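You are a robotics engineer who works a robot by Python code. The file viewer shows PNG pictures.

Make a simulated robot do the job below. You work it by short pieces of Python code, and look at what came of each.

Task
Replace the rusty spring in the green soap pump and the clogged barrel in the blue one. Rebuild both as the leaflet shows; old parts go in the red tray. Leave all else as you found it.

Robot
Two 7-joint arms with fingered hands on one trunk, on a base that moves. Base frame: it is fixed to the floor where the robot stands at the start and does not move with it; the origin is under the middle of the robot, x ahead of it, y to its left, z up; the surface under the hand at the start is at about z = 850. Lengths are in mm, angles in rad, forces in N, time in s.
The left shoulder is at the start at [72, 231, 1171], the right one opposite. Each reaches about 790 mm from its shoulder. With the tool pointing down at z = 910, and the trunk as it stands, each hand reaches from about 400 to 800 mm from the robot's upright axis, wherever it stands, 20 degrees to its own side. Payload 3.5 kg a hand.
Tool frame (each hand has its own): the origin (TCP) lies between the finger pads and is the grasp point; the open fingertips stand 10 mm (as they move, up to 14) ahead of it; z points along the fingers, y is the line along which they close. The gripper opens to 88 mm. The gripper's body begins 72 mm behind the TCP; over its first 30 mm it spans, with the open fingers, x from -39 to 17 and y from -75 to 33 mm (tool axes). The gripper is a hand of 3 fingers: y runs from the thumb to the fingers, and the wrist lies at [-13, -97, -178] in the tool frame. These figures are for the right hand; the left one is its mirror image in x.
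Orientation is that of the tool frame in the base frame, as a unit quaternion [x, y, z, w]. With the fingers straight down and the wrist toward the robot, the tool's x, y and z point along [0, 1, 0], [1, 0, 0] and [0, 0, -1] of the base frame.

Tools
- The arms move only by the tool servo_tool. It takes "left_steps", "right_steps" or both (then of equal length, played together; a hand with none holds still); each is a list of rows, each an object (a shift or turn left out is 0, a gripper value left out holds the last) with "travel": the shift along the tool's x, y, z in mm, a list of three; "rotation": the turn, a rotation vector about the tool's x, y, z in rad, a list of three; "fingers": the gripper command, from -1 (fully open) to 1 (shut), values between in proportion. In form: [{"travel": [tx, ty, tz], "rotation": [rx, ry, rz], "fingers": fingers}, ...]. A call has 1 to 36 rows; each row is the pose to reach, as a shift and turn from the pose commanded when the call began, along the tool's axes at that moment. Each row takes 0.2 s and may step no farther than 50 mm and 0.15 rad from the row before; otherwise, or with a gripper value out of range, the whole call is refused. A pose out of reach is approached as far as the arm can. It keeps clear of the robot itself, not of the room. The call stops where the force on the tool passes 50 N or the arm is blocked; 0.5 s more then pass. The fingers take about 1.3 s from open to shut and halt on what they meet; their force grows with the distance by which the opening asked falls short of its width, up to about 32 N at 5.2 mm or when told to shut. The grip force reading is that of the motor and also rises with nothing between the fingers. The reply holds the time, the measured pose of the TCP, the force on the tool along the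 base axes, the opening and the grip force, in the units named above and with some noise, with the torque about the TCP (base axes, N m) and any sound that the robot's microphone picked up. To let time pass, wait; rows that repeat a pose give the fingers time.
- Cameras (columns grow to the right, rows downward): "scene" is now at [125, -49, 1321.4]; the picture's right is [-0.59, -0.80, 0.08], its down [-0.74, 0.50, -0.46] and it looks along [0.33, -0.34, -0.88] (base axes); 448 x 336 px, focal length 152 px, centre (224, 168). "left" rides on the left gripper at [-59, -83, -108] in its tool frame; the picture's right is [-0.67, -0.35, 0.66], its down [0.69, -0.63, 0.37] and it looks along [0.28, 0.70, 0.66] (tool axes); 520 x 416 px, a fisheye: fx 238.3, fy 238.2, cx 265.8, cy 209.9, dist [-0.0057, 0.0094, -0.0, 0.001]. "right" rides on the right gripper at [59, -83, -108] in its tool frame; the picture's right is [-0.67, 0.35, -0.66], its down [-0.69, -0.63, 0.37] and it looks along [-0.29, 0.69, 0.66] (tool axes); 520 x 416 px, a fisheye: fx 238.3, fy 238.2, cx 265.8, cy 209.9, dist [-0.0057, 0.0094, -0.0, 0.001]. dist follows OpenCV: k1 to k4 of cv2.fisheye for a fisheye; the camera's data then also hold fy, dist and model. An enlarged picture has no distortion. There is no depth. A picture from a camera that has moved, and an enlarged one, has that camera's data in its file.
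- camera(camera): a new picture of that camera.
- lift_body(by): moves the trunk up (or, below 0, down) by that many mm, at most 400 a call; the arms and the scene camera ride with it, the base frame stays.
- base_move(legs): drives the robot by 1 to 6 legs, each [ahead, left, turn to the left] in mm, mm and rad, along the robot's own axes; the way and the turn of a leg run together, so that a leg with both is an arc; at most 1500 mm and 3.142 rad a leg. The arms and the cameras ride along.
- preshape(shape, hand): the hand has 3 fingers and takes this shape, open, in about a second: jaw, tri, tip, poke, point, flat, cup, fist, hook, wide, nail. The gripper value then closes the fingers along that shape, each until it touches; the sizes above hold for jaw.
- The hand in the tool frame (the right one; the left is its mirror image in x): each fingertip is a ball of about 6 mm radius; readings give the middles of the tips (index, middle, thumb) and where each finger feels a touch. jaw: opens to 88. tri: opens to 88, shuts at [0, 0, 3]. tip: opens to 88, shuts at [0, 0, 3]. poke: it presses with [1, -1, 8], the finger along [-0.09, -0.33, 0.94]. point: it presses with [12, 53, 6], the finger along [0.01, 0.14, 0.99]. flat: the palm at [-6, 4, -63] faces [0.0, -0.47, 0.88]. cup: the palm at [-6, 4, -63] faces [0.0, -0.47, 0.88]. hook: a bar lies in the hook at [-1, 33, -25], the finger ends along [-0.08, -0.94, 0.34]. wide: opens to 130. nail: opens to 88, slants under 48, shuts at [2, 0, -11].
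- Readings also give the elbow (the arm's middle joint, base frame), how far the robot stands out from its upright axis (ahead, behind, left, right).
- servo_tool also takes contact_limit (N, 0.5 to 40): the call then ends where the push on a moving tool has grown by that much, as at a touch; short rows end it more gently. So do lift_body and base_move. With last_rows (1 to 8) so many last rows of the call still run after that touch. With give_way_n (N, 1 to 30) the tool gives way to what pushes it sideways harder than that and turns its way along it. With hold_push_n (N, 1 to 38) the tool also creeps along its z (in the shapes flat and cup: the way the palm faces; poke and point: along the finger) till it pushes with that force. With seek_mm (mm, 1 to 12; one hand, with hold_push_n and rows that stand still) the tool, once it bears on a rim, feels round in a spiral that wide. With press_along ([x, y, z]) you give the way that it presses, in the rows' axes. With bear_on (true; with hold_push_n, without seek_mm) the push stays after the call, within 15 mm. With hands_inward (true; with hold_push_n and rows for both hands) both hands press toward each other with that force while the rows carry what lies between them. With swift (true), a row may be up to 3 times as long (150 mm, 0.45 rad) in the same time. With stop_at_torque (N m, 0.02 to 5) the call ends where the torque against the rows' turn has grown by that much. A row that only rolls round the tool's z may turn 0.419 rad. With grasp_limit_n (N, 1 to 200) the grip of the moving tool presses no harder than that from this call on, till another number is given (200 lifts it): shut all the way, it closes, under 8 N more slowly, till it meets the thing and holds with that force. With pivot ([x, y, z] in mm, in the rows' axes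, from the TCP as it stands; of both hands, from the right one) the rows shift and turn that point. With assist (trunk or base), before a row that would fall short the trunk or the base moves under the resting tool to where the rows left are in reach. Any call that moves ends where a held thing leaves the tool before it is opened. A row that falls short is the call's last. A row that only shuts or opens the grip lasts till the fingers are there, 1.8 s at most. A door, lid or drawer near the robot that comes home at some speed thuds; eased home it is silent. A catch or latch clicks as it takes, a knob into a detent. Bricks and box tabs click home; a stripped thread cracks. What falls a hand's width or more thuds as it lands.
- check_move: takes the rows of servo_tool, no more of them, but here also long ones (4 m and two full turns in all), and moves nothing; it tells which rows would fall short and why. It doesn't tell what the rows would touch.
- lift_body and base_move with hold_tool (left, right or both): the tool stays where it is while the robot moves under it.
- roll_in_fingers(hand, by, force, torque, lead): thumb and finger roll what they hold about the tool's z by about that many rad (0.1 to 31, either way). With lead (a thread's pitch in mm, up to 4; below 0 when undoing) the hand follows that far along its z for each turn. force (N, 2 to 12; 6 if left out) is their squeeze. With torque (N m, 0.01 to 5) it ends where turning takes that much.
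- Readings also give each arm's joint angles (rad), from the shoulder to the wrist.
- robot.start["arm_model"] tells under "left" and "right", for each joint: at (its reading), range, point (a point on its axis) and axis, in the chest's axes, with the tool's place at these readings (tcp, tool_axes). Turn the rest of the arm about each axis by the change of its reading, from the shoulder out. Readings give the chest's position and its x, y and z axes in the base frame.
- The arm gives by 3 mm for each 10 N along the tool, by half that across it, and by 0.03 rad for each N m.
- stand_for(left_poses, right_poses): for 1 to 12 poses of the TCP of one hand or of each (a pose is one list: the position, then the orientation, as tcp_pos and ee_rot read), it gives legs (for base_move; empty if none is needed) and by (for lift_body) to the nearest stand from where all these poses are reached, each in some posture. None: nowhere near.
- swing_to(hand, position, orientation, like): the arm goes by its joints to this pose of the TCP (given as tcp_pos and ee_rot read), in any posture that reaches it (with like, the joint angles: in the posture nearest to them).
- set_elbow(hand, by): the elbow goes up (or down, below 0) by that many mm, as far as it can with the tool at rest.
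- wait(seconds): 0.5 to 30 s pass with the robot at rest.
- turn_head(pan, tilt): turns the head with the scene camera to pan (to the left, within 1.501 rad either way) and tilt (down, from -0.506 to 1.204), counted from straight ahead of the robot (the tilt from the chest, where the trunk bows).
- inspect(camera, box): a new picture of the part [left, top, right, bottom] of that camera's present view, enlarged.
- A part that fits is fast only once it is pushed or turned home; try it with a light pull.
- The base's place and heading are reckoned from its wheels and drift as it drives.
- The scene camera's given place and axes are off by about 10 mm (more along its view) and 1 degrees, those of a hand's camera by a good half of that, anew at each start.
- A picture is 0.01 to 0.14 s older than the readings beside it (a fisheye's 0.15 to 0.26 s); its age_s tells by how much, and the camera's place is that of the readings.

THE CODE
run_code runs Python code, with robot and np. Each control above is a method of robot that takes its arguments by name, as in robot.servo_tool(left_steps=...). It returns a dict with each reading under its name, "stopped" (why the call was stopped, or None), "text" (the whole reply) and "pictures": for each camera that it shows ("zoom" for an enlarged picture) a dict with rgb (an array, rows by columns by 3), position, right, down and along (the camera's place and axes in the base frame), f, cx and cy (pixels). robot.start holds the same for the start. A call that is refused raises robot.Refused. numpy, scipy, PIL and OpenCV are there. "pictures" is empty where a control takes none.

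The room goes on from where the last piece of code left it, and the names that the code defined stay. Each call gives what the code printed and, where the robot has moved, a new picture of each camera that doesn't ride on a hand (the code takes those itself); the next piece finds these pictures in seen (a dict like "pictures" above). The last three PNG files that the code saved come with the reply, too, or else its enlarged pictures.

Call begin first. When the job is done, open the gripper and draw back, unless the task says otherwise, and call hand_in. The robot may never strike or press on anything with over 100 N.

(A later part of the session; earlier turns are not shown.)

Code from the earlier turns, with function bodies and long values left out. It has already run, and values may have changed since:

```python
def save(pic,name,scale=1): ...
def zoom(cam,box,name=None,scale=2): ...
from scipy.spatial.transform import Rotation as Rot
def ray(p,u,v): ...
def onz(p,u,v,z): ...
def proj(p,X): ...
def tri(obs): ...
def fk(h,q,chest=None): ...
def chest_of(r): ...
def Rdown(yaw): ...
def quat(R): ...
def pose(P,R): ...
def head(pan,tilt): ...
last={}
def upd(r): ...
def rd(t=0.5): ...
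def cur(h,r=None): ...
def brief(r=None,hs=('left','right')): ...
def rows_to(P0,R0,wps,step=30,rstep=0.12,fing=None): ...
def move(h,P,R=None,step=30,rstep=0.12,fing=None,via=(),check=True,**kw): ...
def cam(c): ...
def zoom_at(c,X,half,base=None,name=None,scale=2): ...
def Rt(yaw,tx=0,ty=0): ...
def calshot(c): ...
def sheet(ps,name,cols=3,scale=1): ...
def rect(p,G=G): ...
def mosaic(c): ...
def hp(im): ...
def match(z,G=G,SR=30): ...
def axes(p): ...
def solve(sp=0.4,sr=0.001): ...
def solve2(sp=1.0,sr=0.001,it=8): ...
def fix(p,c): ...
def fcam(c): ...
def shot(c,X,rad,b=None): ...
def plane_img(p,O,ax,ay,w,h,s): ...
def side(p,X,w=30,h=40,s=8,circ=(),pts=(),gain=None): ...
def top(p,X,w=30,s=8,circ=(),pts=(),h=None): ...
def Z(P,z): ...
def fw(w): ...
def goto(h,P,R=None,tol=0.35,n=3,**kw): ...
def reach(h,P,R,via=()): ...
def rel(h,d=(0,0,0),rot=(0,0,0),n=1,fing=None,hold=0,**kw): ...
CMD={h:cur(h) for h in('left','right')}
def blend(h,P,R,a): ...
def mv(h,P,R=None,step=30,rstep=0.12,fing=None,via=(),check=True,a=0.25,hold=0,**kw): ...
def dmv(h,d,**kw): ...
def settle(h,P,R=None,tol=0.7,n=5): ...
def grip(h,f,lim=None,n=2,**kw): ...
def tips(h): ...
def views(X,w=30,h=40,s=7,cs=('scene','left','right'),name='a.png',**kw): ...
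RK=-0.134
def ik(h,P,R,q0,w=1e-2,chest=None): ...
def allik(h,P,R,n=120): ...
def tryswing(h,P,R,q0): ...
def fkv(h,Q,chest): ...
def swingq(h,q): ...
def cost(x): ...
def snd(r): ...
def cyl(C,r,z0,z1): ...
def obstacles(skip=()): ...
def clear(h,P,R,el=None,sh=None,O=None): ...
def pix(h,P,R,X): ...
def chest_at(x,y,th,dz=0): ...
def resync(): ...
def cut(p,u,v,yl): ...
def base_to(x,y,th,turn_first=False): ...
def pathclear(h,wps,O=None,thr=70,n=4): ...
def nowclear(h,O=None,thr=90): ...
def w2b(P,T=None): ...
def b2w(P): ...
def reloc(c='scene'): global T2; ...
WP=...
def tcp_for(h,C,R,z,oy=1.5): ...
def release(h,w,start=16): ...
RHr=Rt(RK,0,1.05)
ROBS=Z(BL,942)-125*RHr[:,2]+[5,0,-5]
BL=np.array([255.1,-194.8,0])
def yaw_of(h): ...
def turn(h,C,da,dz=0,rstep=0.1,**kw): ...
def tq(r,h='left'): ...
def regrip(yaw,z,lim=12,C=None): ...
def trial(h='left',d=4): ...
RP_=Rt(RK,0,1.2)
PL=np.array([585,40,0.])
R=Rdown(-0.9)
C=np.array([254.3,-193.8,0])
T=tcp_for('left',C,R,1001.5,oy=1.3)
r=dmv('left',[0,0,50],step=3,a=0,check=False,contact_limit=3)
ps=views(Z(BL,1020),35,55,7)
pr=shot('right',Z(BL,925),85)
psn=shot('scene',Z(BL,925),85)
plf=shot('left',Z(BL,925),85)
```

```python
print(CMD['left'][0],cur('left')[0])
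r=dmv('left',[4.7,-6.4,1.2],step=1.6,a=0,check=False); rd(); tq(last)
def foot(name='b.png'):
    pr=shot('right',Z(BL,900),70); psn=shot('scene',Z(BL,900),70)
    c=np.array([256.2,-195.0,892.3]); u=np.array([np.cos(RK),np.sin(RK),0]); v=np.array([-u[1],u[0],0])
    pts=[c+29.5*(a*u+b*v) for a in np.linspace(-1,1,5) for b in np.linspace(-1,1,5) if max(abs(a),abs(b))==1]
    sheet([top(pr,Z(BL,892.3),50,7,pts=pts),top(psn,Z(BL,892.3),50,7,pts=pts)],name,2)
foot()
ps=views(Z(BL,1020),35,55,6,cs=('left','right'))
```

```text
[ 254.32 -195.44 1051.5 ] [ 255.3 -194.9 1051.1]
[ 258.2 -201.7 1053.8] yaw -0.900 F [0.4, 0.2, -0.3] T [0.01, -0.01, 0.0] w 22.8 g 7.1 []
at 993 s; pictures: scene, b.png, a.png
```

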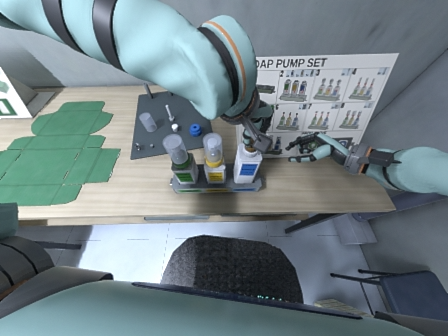

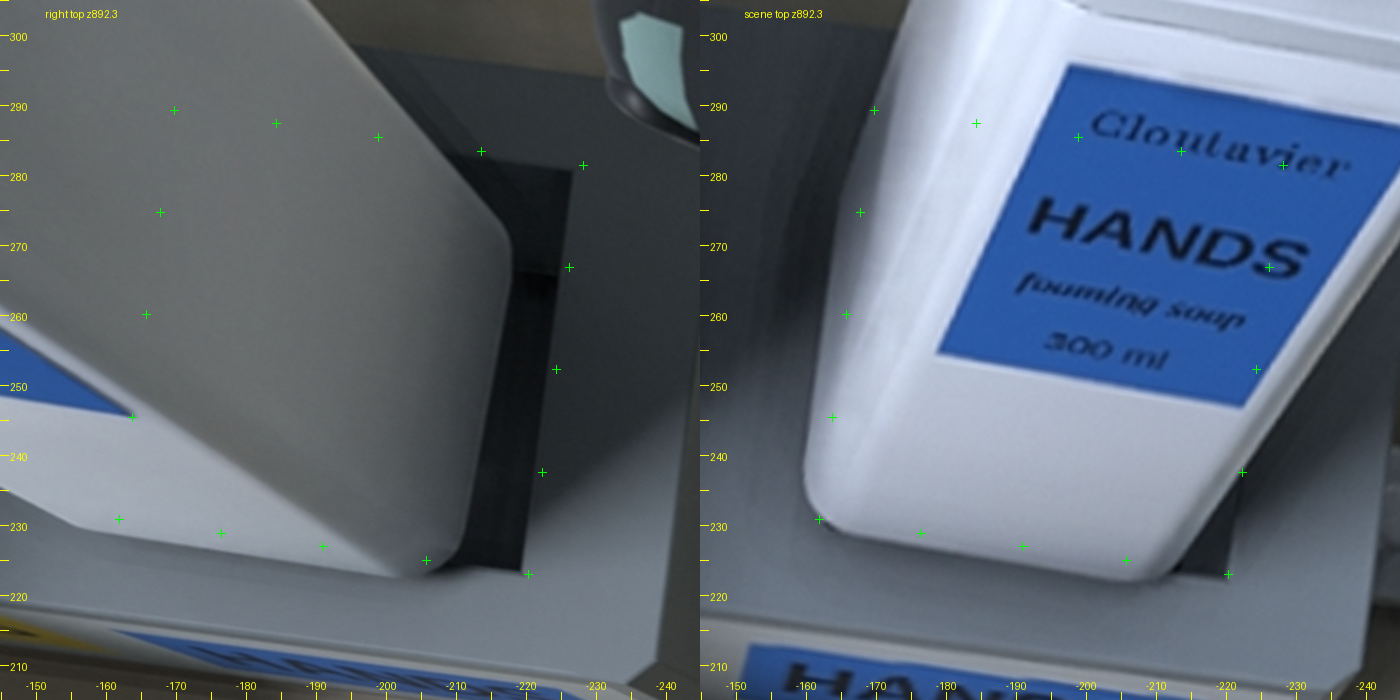

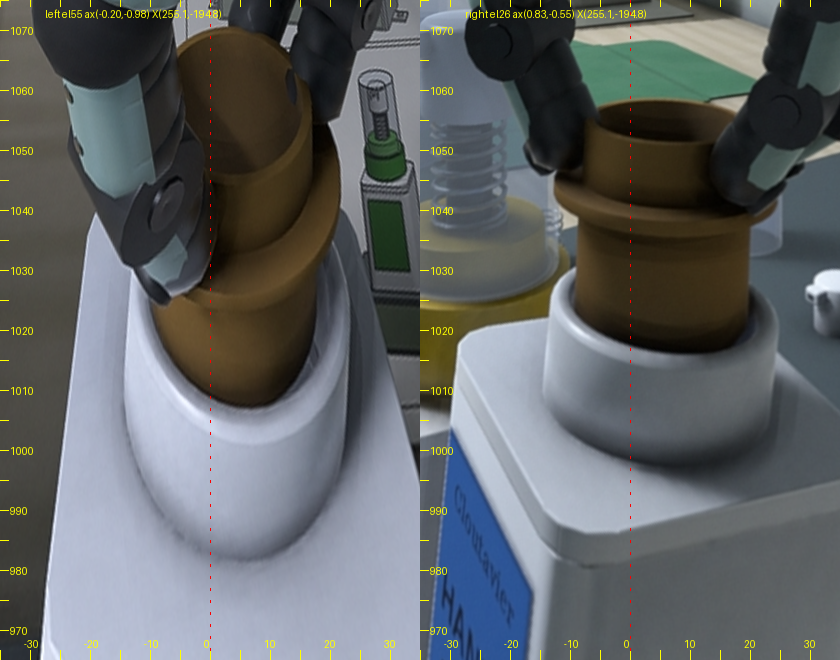

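```python
r=mv('left',[253.6,-193.0,1047],R,step=1.6,a=0,check=False,contact_limit=3); rd(); tq(last)
r=upd(robot.preshape(shape='jaw',hand='right')); print(r['right_grip_width'])
foot()
ps=views(Z(BL,985),50,75,5,cs=('scene','left','right'))
```

```text
[ 253.  -193.8 1046.1] yaw -0.900 F [-0.4, 0.0, 0.7] T [-0.02, -0.01, 0.0] w 22.9 g 7.0 []
77.1
at 997 s; pictures: scene, b.png, a.png
```

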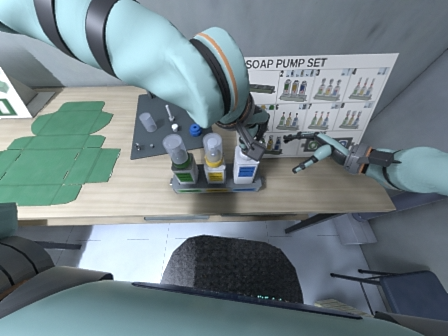

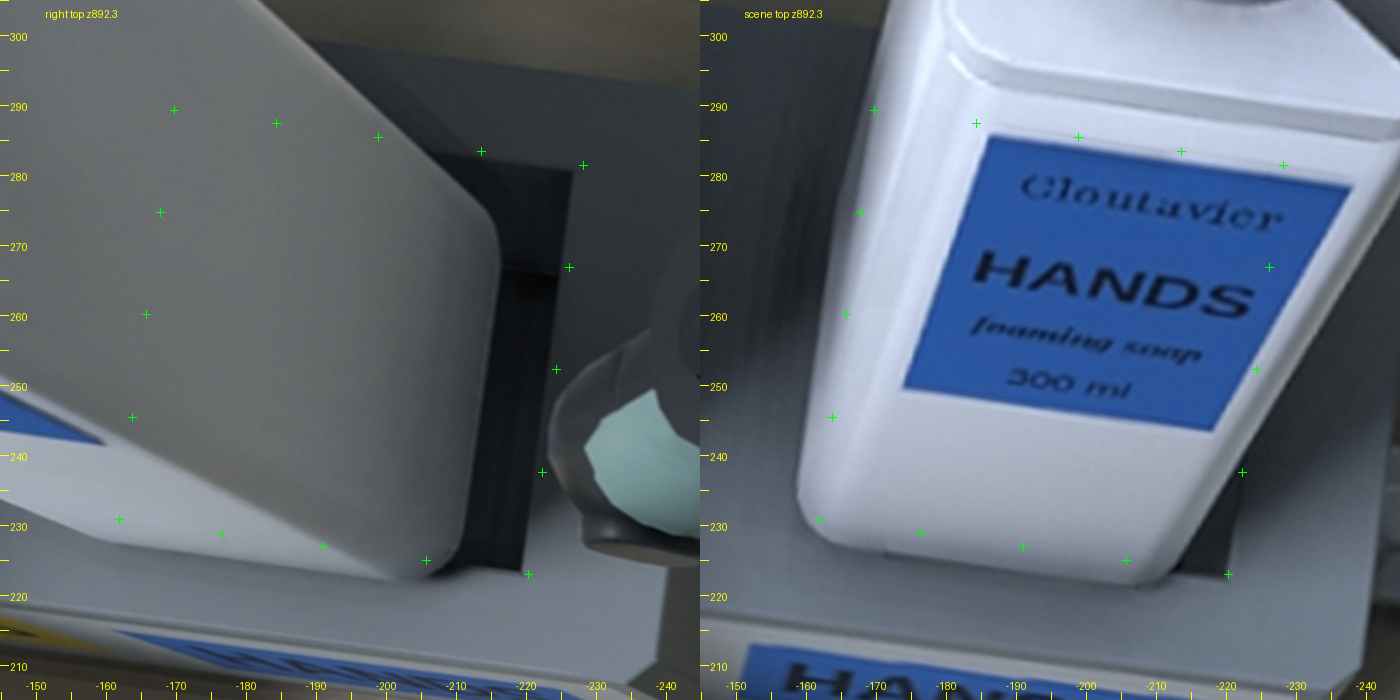

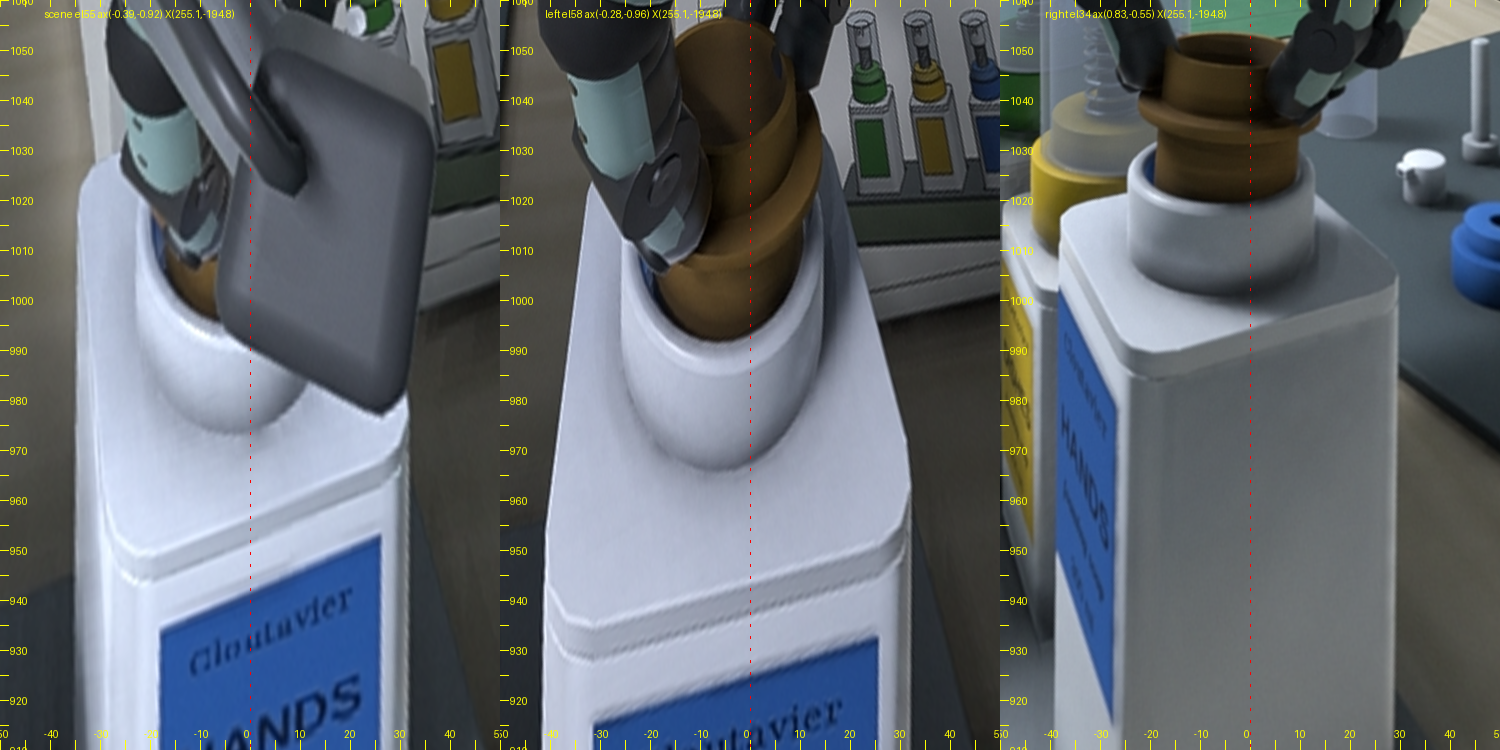

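```python
CB=np.array([252.3,-189.0,0]); PB=Z(CB,968)-6*RHr[:,2]
CMD['right']=(CMD['right'][0],RHr)
print(reach('right',PB,RHr,via=[(PB-70*RHr[:,2],RHr)]))
mv('right',PB-70*RHr[:,2],RHr,step=10,fing=-1); print(settle('right',PB-70*RHr[:,2],RHr,n=2),last['right_grip_width'])
r=mv('right',PB,RHr,step=5,contact_limit=2); assert not r['stopped']; print(settle('right',PB,RHr)); print(last['right_fingertips'])
r=grip('right',fw(66)); r=grip('right',1,lim=7); r=grip('right',1,lim=14); rd(1.0); brief(); print(last['right_fingertips'])
foot()
ps=views(Z(BL,985),50,75,5,cs=('scene','left','right'))
```

```text
every row is in reach
[ 0.31 -0.37  0.48] 82.2
[ 0.1  -0.14 -1.19]
[[5.0, 48.0, 3.1], [-9.3, 50.0, 3.0], [0.3, -49.8, 1.1]]
left [ 253.1 -193.4 1046.1] z [0.002, -0.006, -1.0] yaw -0.900 F [0.2, -0.1, -0.9] T [0.01, -0.01, 0.02] w 21.4 g 7.1 elb [298.0, 150.5, 1306.6]
right [ 251.7 -194.5  969.8] z [0.118, 0.86, -0.497] yaw -0.135 F [0.6, 0.8, 0.2] T [0.0, -0.05, -0.01] w 51.8 g 13.8 elb [82.1, -570.7, 1215.6]
  > left_touch: [[-3.1, 11.6, 2.6], [7.9, 11.1, 3.2], [0.4, -15.0, 2.8]]
  > right_touch: [[6.0, 28.3, 3.9], [-9.9, 27.3, 3.5], [0.1, -29.0, 3.4]]
[[4.1, 32.0, 2.6], [-9.3, 30.5, 3.9], [0.3, -32.5, 3.2]]
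at 1010 s; pictures: scene, b.png, a.png
```

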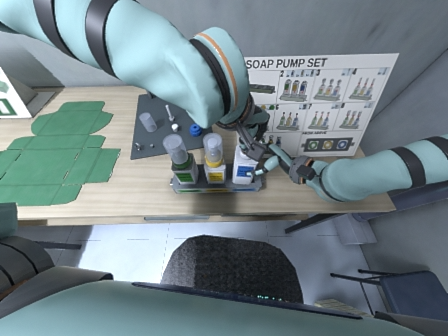

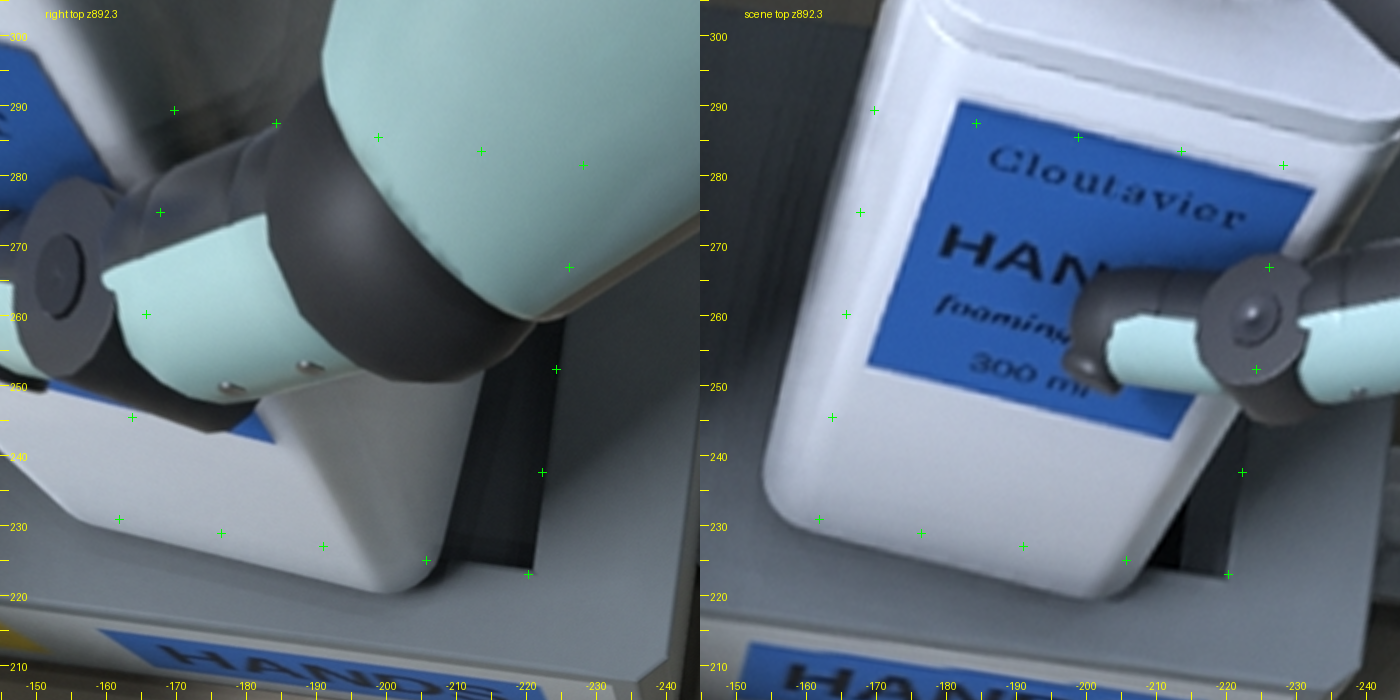

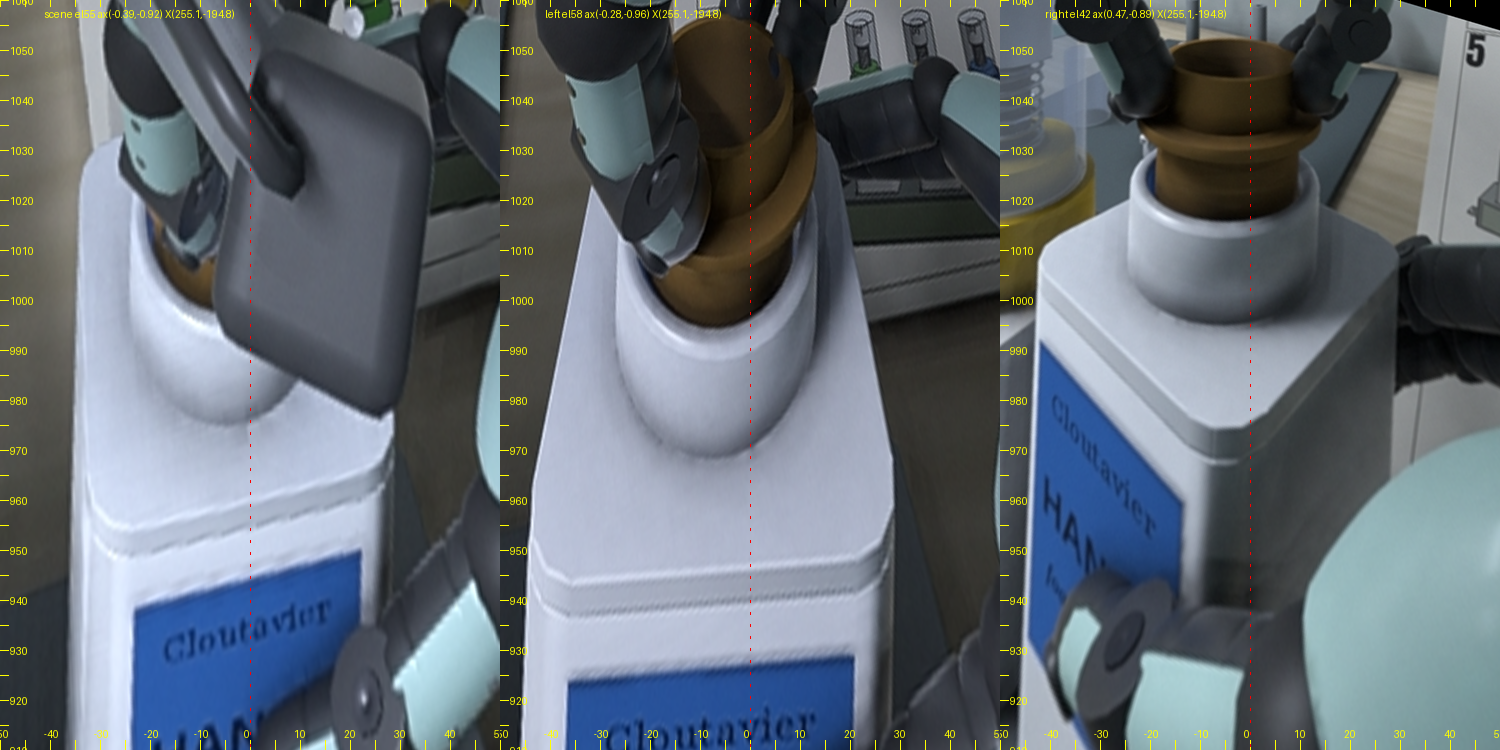

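```python
r=dmv('left',[-1.5,1.5,25],step=2,a=0,check=False,contact_limit=2.5); rd(); tq(last); tq(last,'right')
p1=shot('right',Z(BL,1035),60)
assert not r['stopped']
print(reach('left',CMD['left'][0]+[0,0,135],R))
r=dmv('left',[0,0,125],step=5,a=0,contact_limit=2.5); rd(); tq(last); print(last['left_fingertips'])
p2=shot('right',Z(BL,1065),80); p3=shot('left',Z(BL,1100),110)
sheet([side(p1,Z(BL,1045),40,70,5),side(p2,Z(BL,1065),40,70,5),side(p3,Z(BL,1100),50,100,3.5)],'a.png',3)
```

```text
[ 252.7 -190.8 1071. ] yaw -0.900 F [0.7, 0.3, -0.2] T [-0.02, 0.02, -0.02] w 21.3 g 6.4 []
[ 251.7 -194.5  969.8] yaw -0.136 F [-0.5, -0.4, 1.0] T [0.01, -0.06, -0.02] w 51.8 g 13.9 []
every row is in reach
[ 253.1 -190.5 1197. ] yaw -0.900 F [0.0, -0.3, 0.1] T [0.02, -0.01, -0.01] w 21.3 g 6.7 []
[[-5.1, 14.0, 4.6], [8.4, 16.0, 2.5], [0.2, -19.3, 2.7]]
at 1019 s; pictures: scene, a.png
```

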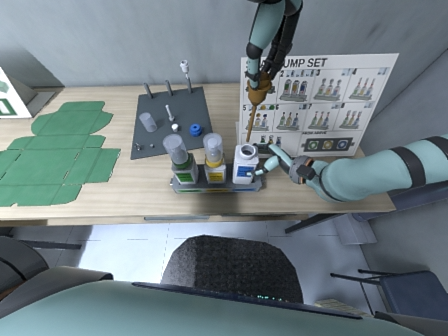

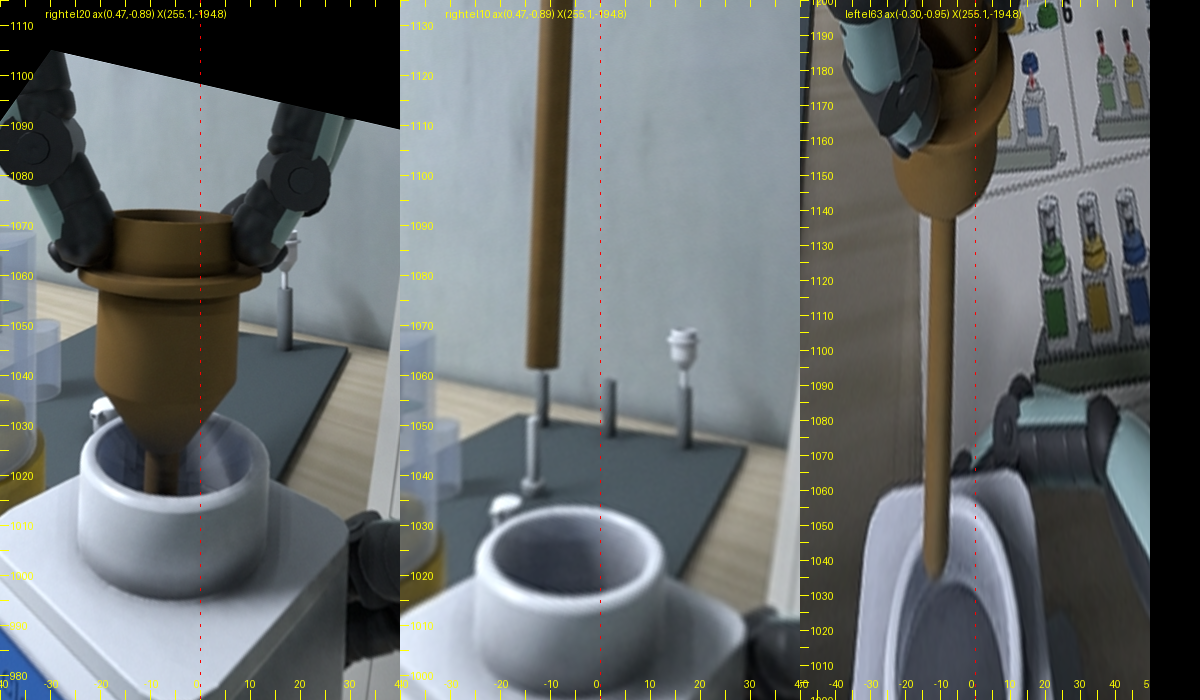

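```python
mv('left',[370,-30,1230],Rdown(-0.9),via=[(CMD['left'][0]+[0,0,33],R)],step=20)
P0,R0=cur('right'); F=np.array([251.2,-185.3,892.3]); F2=np.array([255.9,-195.3,896.5])
Q=(Rot.from_rotvec([0,0,0.11])*Rot.from_rotvec([-0.023,-0.030,0])).as_matrix()
CMD['right']=(P0,R0)
r=mv('right',F2+Q@(P0-F),Q@R0,via=[(P0+[0,0,4.5],R0)],step=2,rstep=0.02,a=0,grasp_limit_n=18); rd(1.0); brief(hs=['right']); print(CMD['right'][0])
def foot(name='b.png',z=892.3):
    pr=shot('right',Z(BL,900),70); psn=shot('scene',Z(BL,900),70)
    c=np.array([255.9,-195.3,z]); u=np.array([np.cos(RK),np.sin(RK),0]); v=np.array([-u[1],u[0],0])
    pts=[c+27.3*(a*u+b*v) for a in np.linspace(-1,1,5) for b in np.linspace(-1,1,5) if max(abs(a),abs(b))==1]
    sheet([top(pr,Z(BL,z),50,7,pts=pts),top(psn,Z(BL,z),50,7,pts=pts)],name,2)
foot(z=896.5)
ps=views(Z(BL,975),50,75,5,cs=('scene','left','right'))
```

```text
right [ 254.6 -201.8  973.1] z [0.037, 0.855, -0.518] yaw -0.024 F [0.5, -0.1, -0.4] T [0.02, -0.06, -0.01] w 48.3 g 17.9 elb [66.5, -578.1, 1215.5]
  > left_touch: [[-3.3, 9.4, 2.5], [9.2, 11.3, 2.6], [0.8, -13.4, 1.2]]
  > right_touch: [[3.2, 28.2, 3.7], [-8.7, 27.2, 4.1], [0.0, -29.1, 1.5]]
[ 254.54 -201.78  975.34]
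at 1026 s; pictures: scene, b.png, a.png
```

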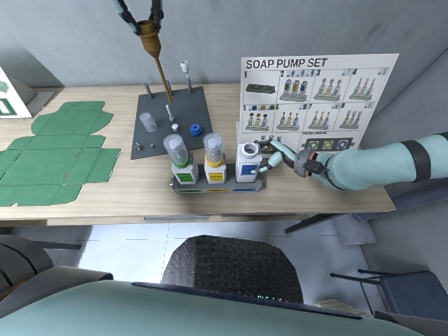

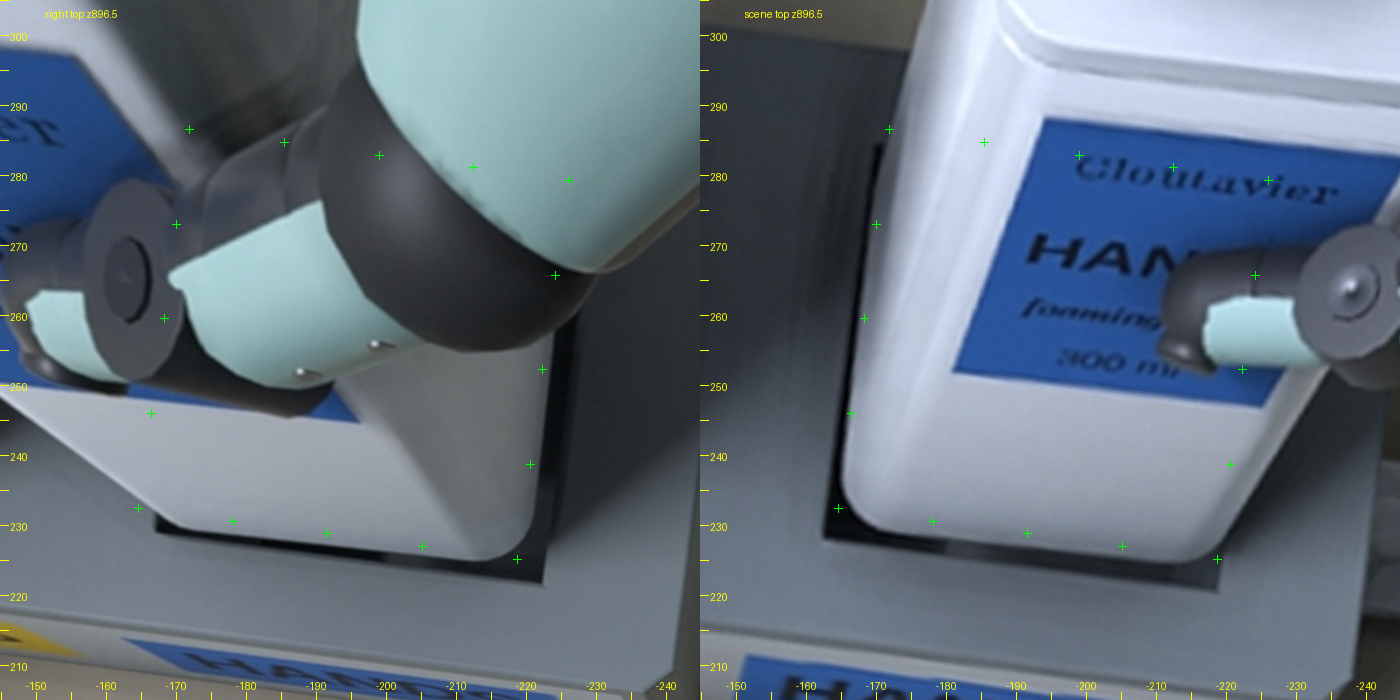

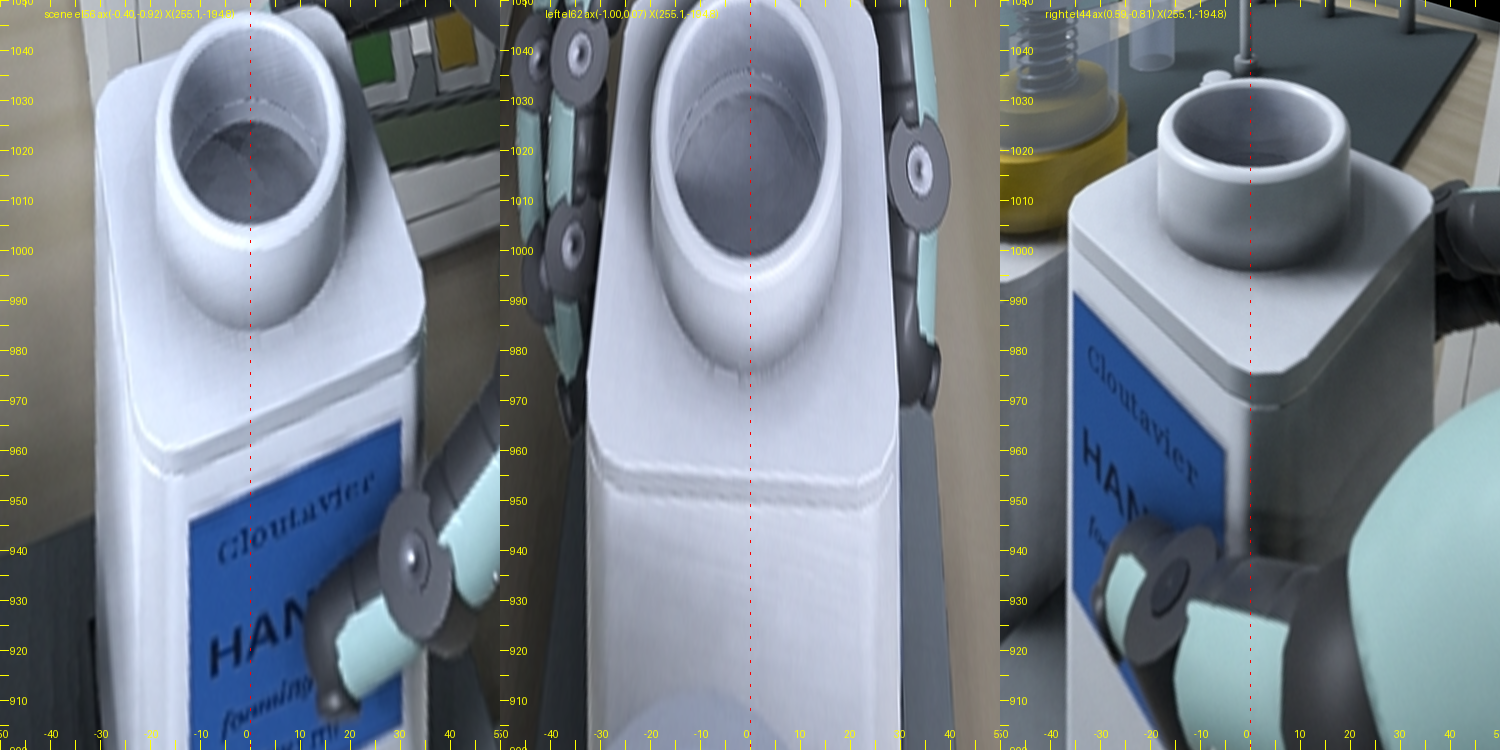

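```python
r=dmv('right',[0.5,0.3,-44],step=2,a=0,contact_limit=3); rd(); brief(hs=['right']); print(snd(r))
ps=views(Z(BL,945),50,75,5,cs=('scene','left','right'),circ=[(Z(BL,989.5),19)])
```

```text
STOPPED stopped in row 5 (right hand): the force on the tool changed by as much as was asked; the commanded pose now lies on the row's line, as far along as the tool got
right [ 255.6 -201.2  970.5] z [0.037, 0.855, -0.518] yaw -0.024 F [-1.5, -0.4, 0.5] T [0.03, 0.06, -0.03] w 48.2 g 18.2 elb [65.2, -579.5, 1213.2]
  > left_touch: [[-3.7, 9.9, 3.3], [9.1, 11.4, 2.8], [1.0, -13.9, 2.5]]
  > right_touch: [[6.4, 27.7, 4.4], [-9.4, 26.5, 4.2], [-1.1, -28.1, 2.1]]
[]
at 1028 s; pictures: scene, a.png
```

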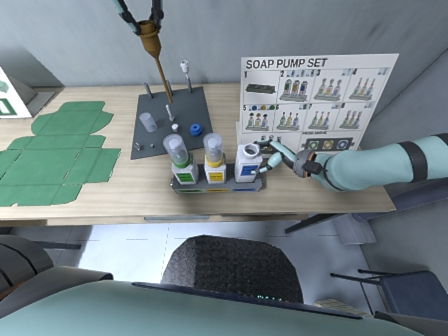

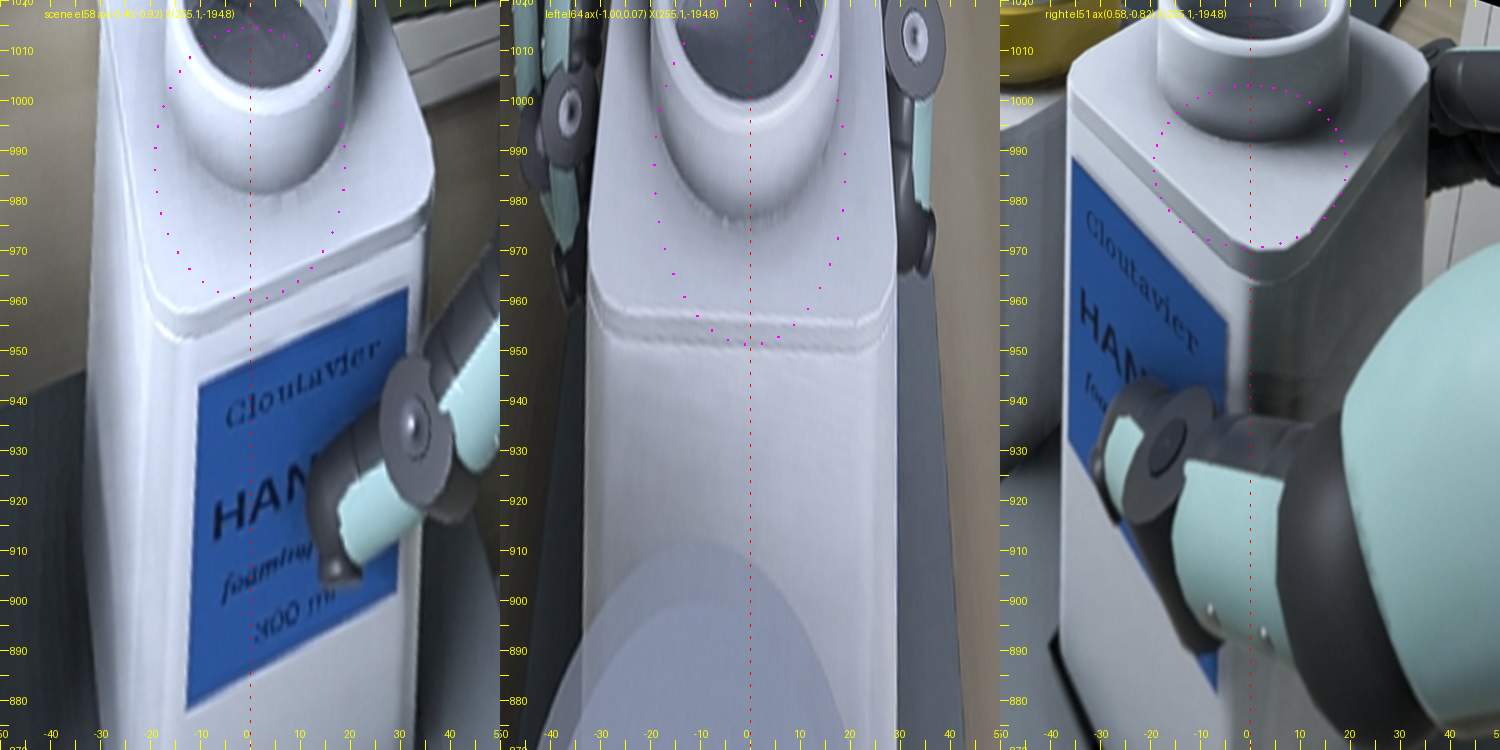

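```python
def foot(name='b.png',z=892.3):
    pr=shot('right',Z(BL,z),50); psn=shot('scene',Z(BL,z),50); pl_=shot('left',Z(BL,z),50)
    sheet([top(p,Z(BL,z),42,7.5) for p in(pr,psn,pl_)],name,3)
foot()
```

```text
at 1028 s; pictures: b.png
```

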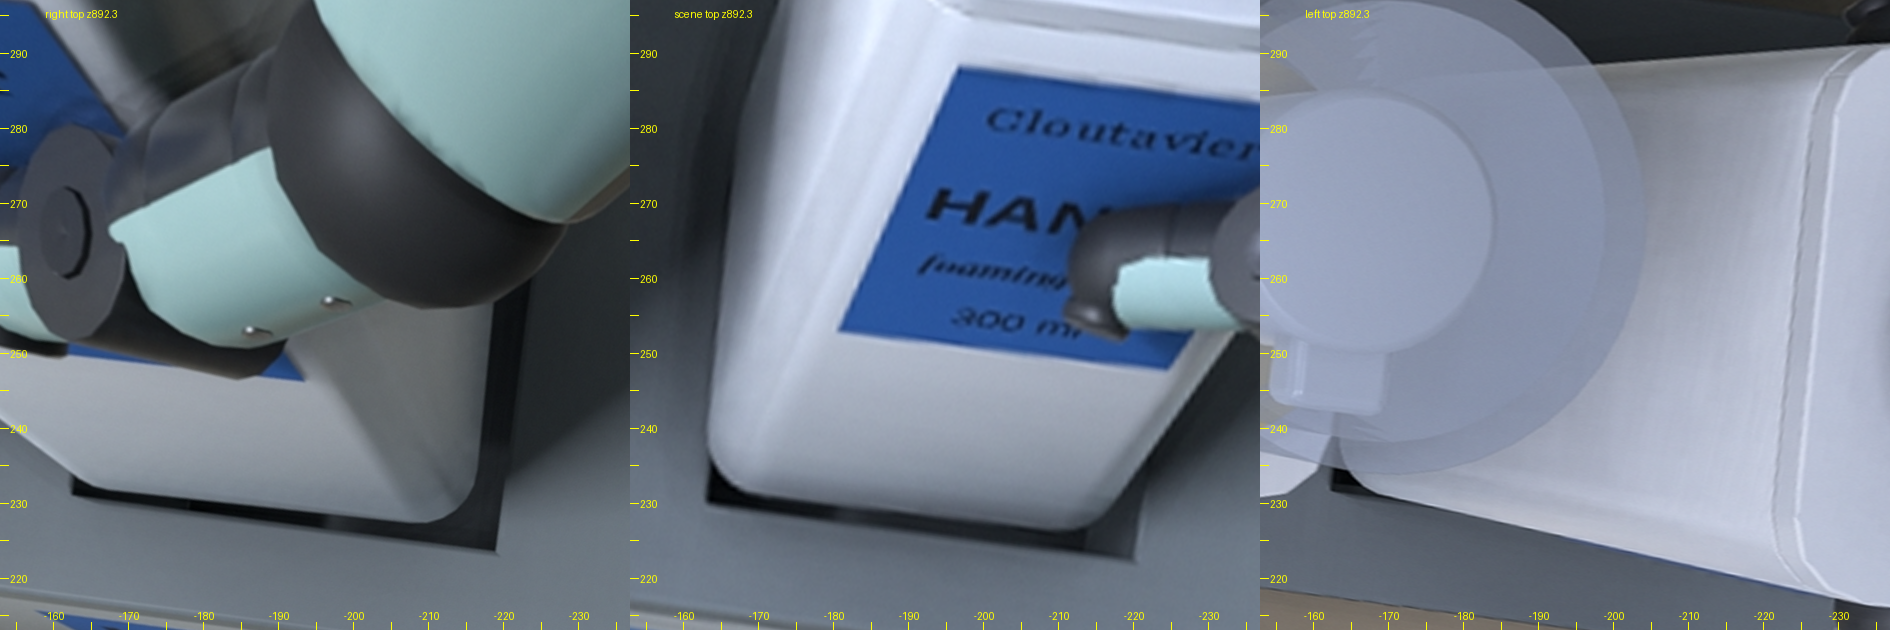

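```python
P0,R0=cur('right'); F=np.array([256.6,-192.8,892.3]); F2=np.array([255.8,-195.2,895.5])
Q=(Rot.from_rotvec([0,0,-0.025])*Rot.from_rotvec([-0.028,0.012,0])).as_matrix()
CMD['right']=(P0,R0); Tn=F2+Q@(P0-F); Rn=Q@R0
r=mv('right',Tn,Rn,via=[(P0+[0,0,3.5],R0)],step=2,rstep=0.02,a=0); rd(1.0); brief(hs=['right']); print(Tn)
foot(z=892.3)
```

```text
right [ 255.8 -200.6  973.7] z [0.052, 0.841, -0.539] yaw -0.051 F [-0.7, 0.4, 0.1] T [-0.01, 0.01, 0.02] w 48.2 g 18.1 elb [73.3, -573.4, 1224.2]
  > left_touch: [[-4.2, 10.0, 3.4], [8.4, 10.8, 3.8], [1.6, -14.5, 1.6]]
  > right_touch: [[4.7, 28.0, 3.2], [-8.4, 26.7, 4.1], [0.0, -29.5, 2.2]]
[ 255.58 -201.4   973.91]
at 1030 s; pictures: scene, b.png
```

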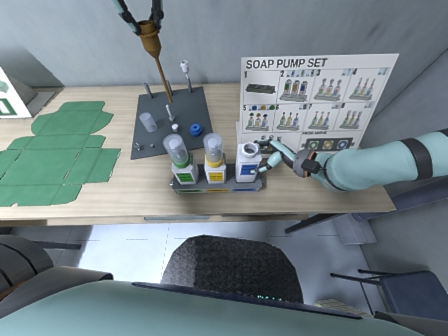

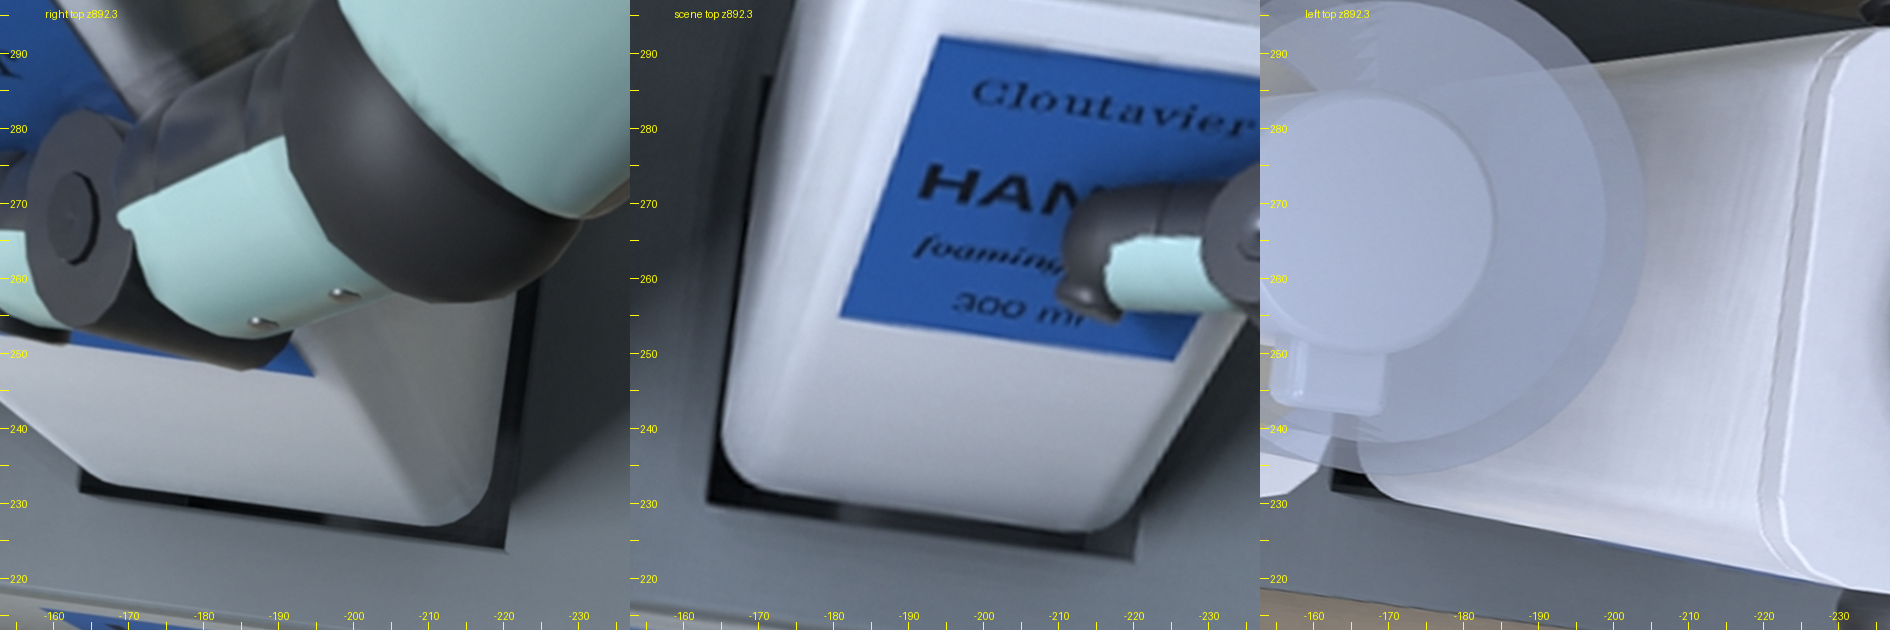

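```python
r=mv('right',[255.5,-201.2,931],Rn,step=1.5,a=0,contact_limit=3); rd(); brief(hs=['right']); print(snd(r))
foot()
ps=views(Z(BL,945),50,75,5,cs=('scene','left','right'),circ=[(Z(BL,989.5),19)])
```

```text
STOPPED stopped in row 27 (right hand): the force on the tool changed by as much as was asked; the commanded pose now lies on the row's line, as far along as the tool got
right [ 253.3 -201.5  937.2] z [0.055, 0.84, -0.539] yaw -0.053 F [1.2, 0.2, 0.7] T [0.01, -0.05, 0.0] w 48.2 g 18.1 elb [82.9, -575.2, 1194.3]
  > left_touch: [[-4.3, 11.0, 2.8], [7.9, 10.9, 2.6], [0.2, -14.0, 2.1]]
  > right_touch: [[5.2, 28.1, 2.9], [-8.7, 26.4, 4.1], [0.0, -28.6, 1.3]]
[]
at 1036 s; pictures: scene, b.png, a.png
```

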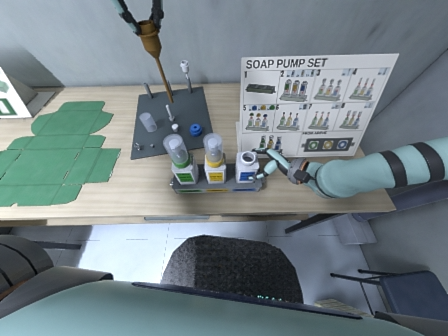

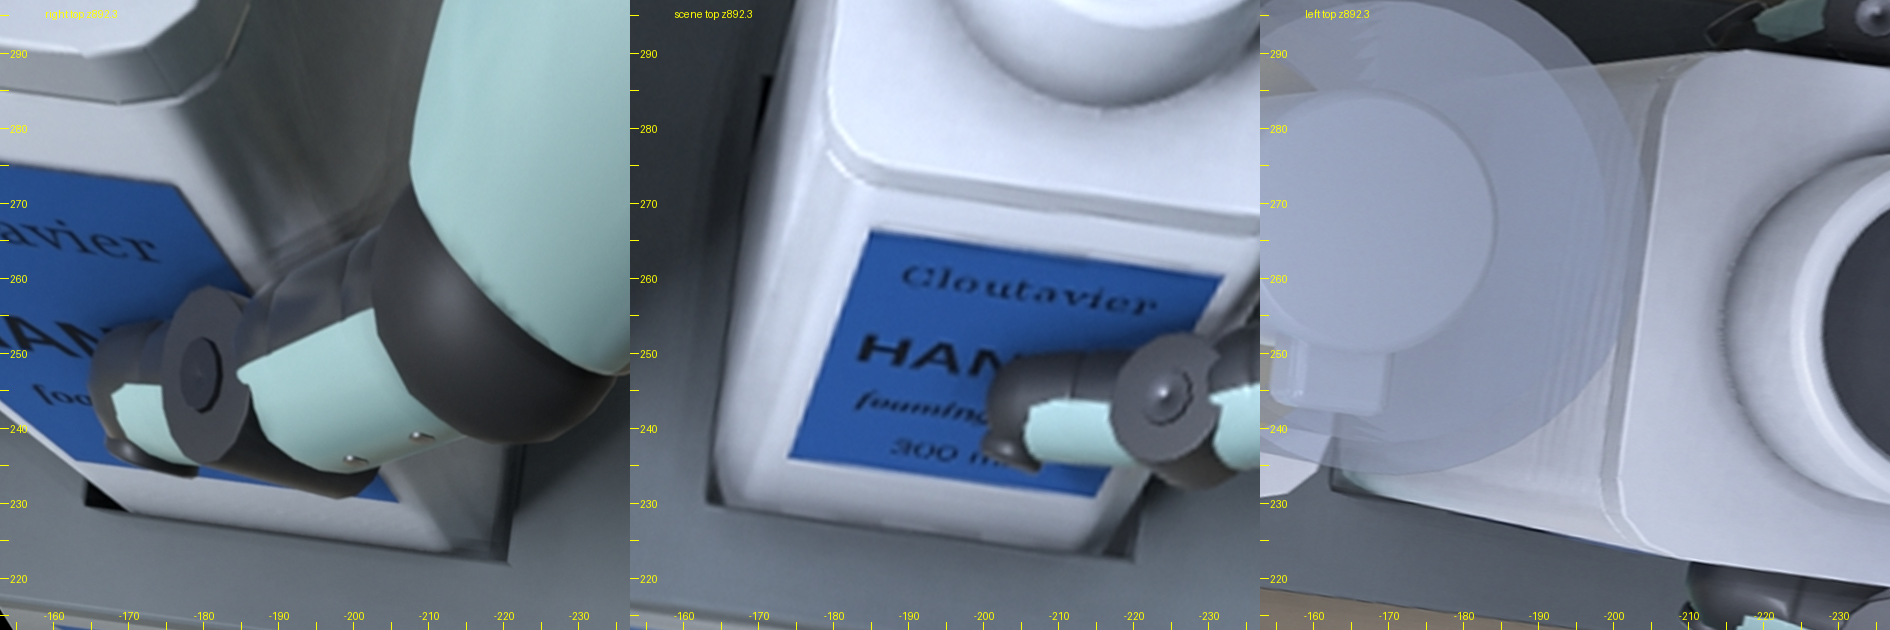

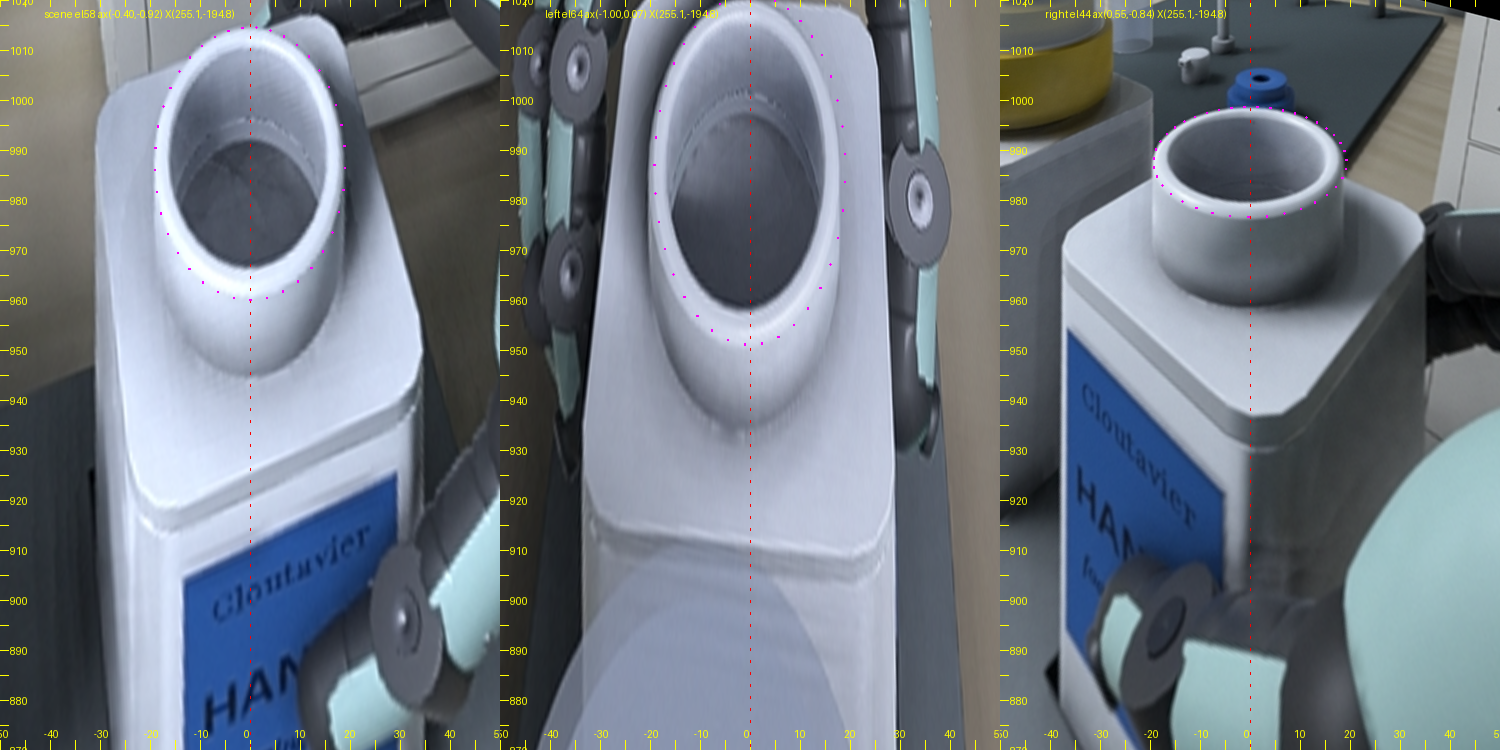

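```python
CMD['right']=(cur('right')[0],Rn); release('right',88,56); grip('right',-1)
dmv('right',-80*Rn[:,2],step=10)
mv('right',ROBS+[0,-80,40],RHr,step=20,fing=fw(20)); rd()
ps=views(Z(BL,975),40,45,6,cs=('scene','right'),circ=[(Z(BL,989.5),19)],name='b.png')
mv('left',[250,240,1190],Rdown(-0.35),step=25); rd(); brief(); print(last['left_fingertips'])
r=upd(robot.lift_body(by=60)); print(r['stopped']); resync()
WORK=tuple(last['robot x, y, heading'])
base_to(-47,0,-0.88); brief(); head(0.7,0.8); reloc()
save(fcam('left'),'a.png',1.5)
```

```text
left [ 248.9  238.4 1188.7] z [0.005, 0.003, -1.0] yaw -0.353 F [-1.3, 0.5, 0.7] T [0.0, 0.02, 0.0] w 21.6 g 6.7 elb [-21.4, 423.3, 1189.0]
right [ 245.8 -380.8 1037.7] z [0.116, 0.859, -0.499] yaw -0.133 F [0.0, -0.1, -0.3] T [-0.01, 0.0, 0.01] w 20.8 g 0.1 elb [-132.5, -627.7, 1199.8]
  > left_touch: [[-4.2, 10.4, 3.3], [9.4, 12.0, 2.8], [1.3, -13.6, 2.3]]
[[-4.8, 14.5, 3.9], [9.1, 15.1, 3.0], [0.2, -17.5, 2.4]]
None
None [-46.2, 5.6, -0.89] []
[-46.2, 5.6, -0.89]
left [ 422.3   53.1 1249.6] z [0.004, -0.001, -1.0] yaw -0.980 F [0.5, -0.1, 0.1] T [0.02, 0.02, 0.0] w 19.1 g 6.5 elb [242.1, 378.1, 1331.0]
right [  56. -448. 1099.] z [0.598, 0.628, -0.498] yaw -0.759 F [0.5, -0.8, 0.3] T [0.02, 0.01, 0.03] w 20.8 g 0.1 elb [-400.5, -415.0, 1191.9]
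  > left_touch: [[-2.9, 10.2, 4.1], [7.9, 11.2, 3.8], [0.8, -14.4, 3.6]]
reloc [-0.8581, -4.2727, -0.01, 0.5519] n 247 med 0.08
at 1057 s; pictures: scene, b.png, a.png
```

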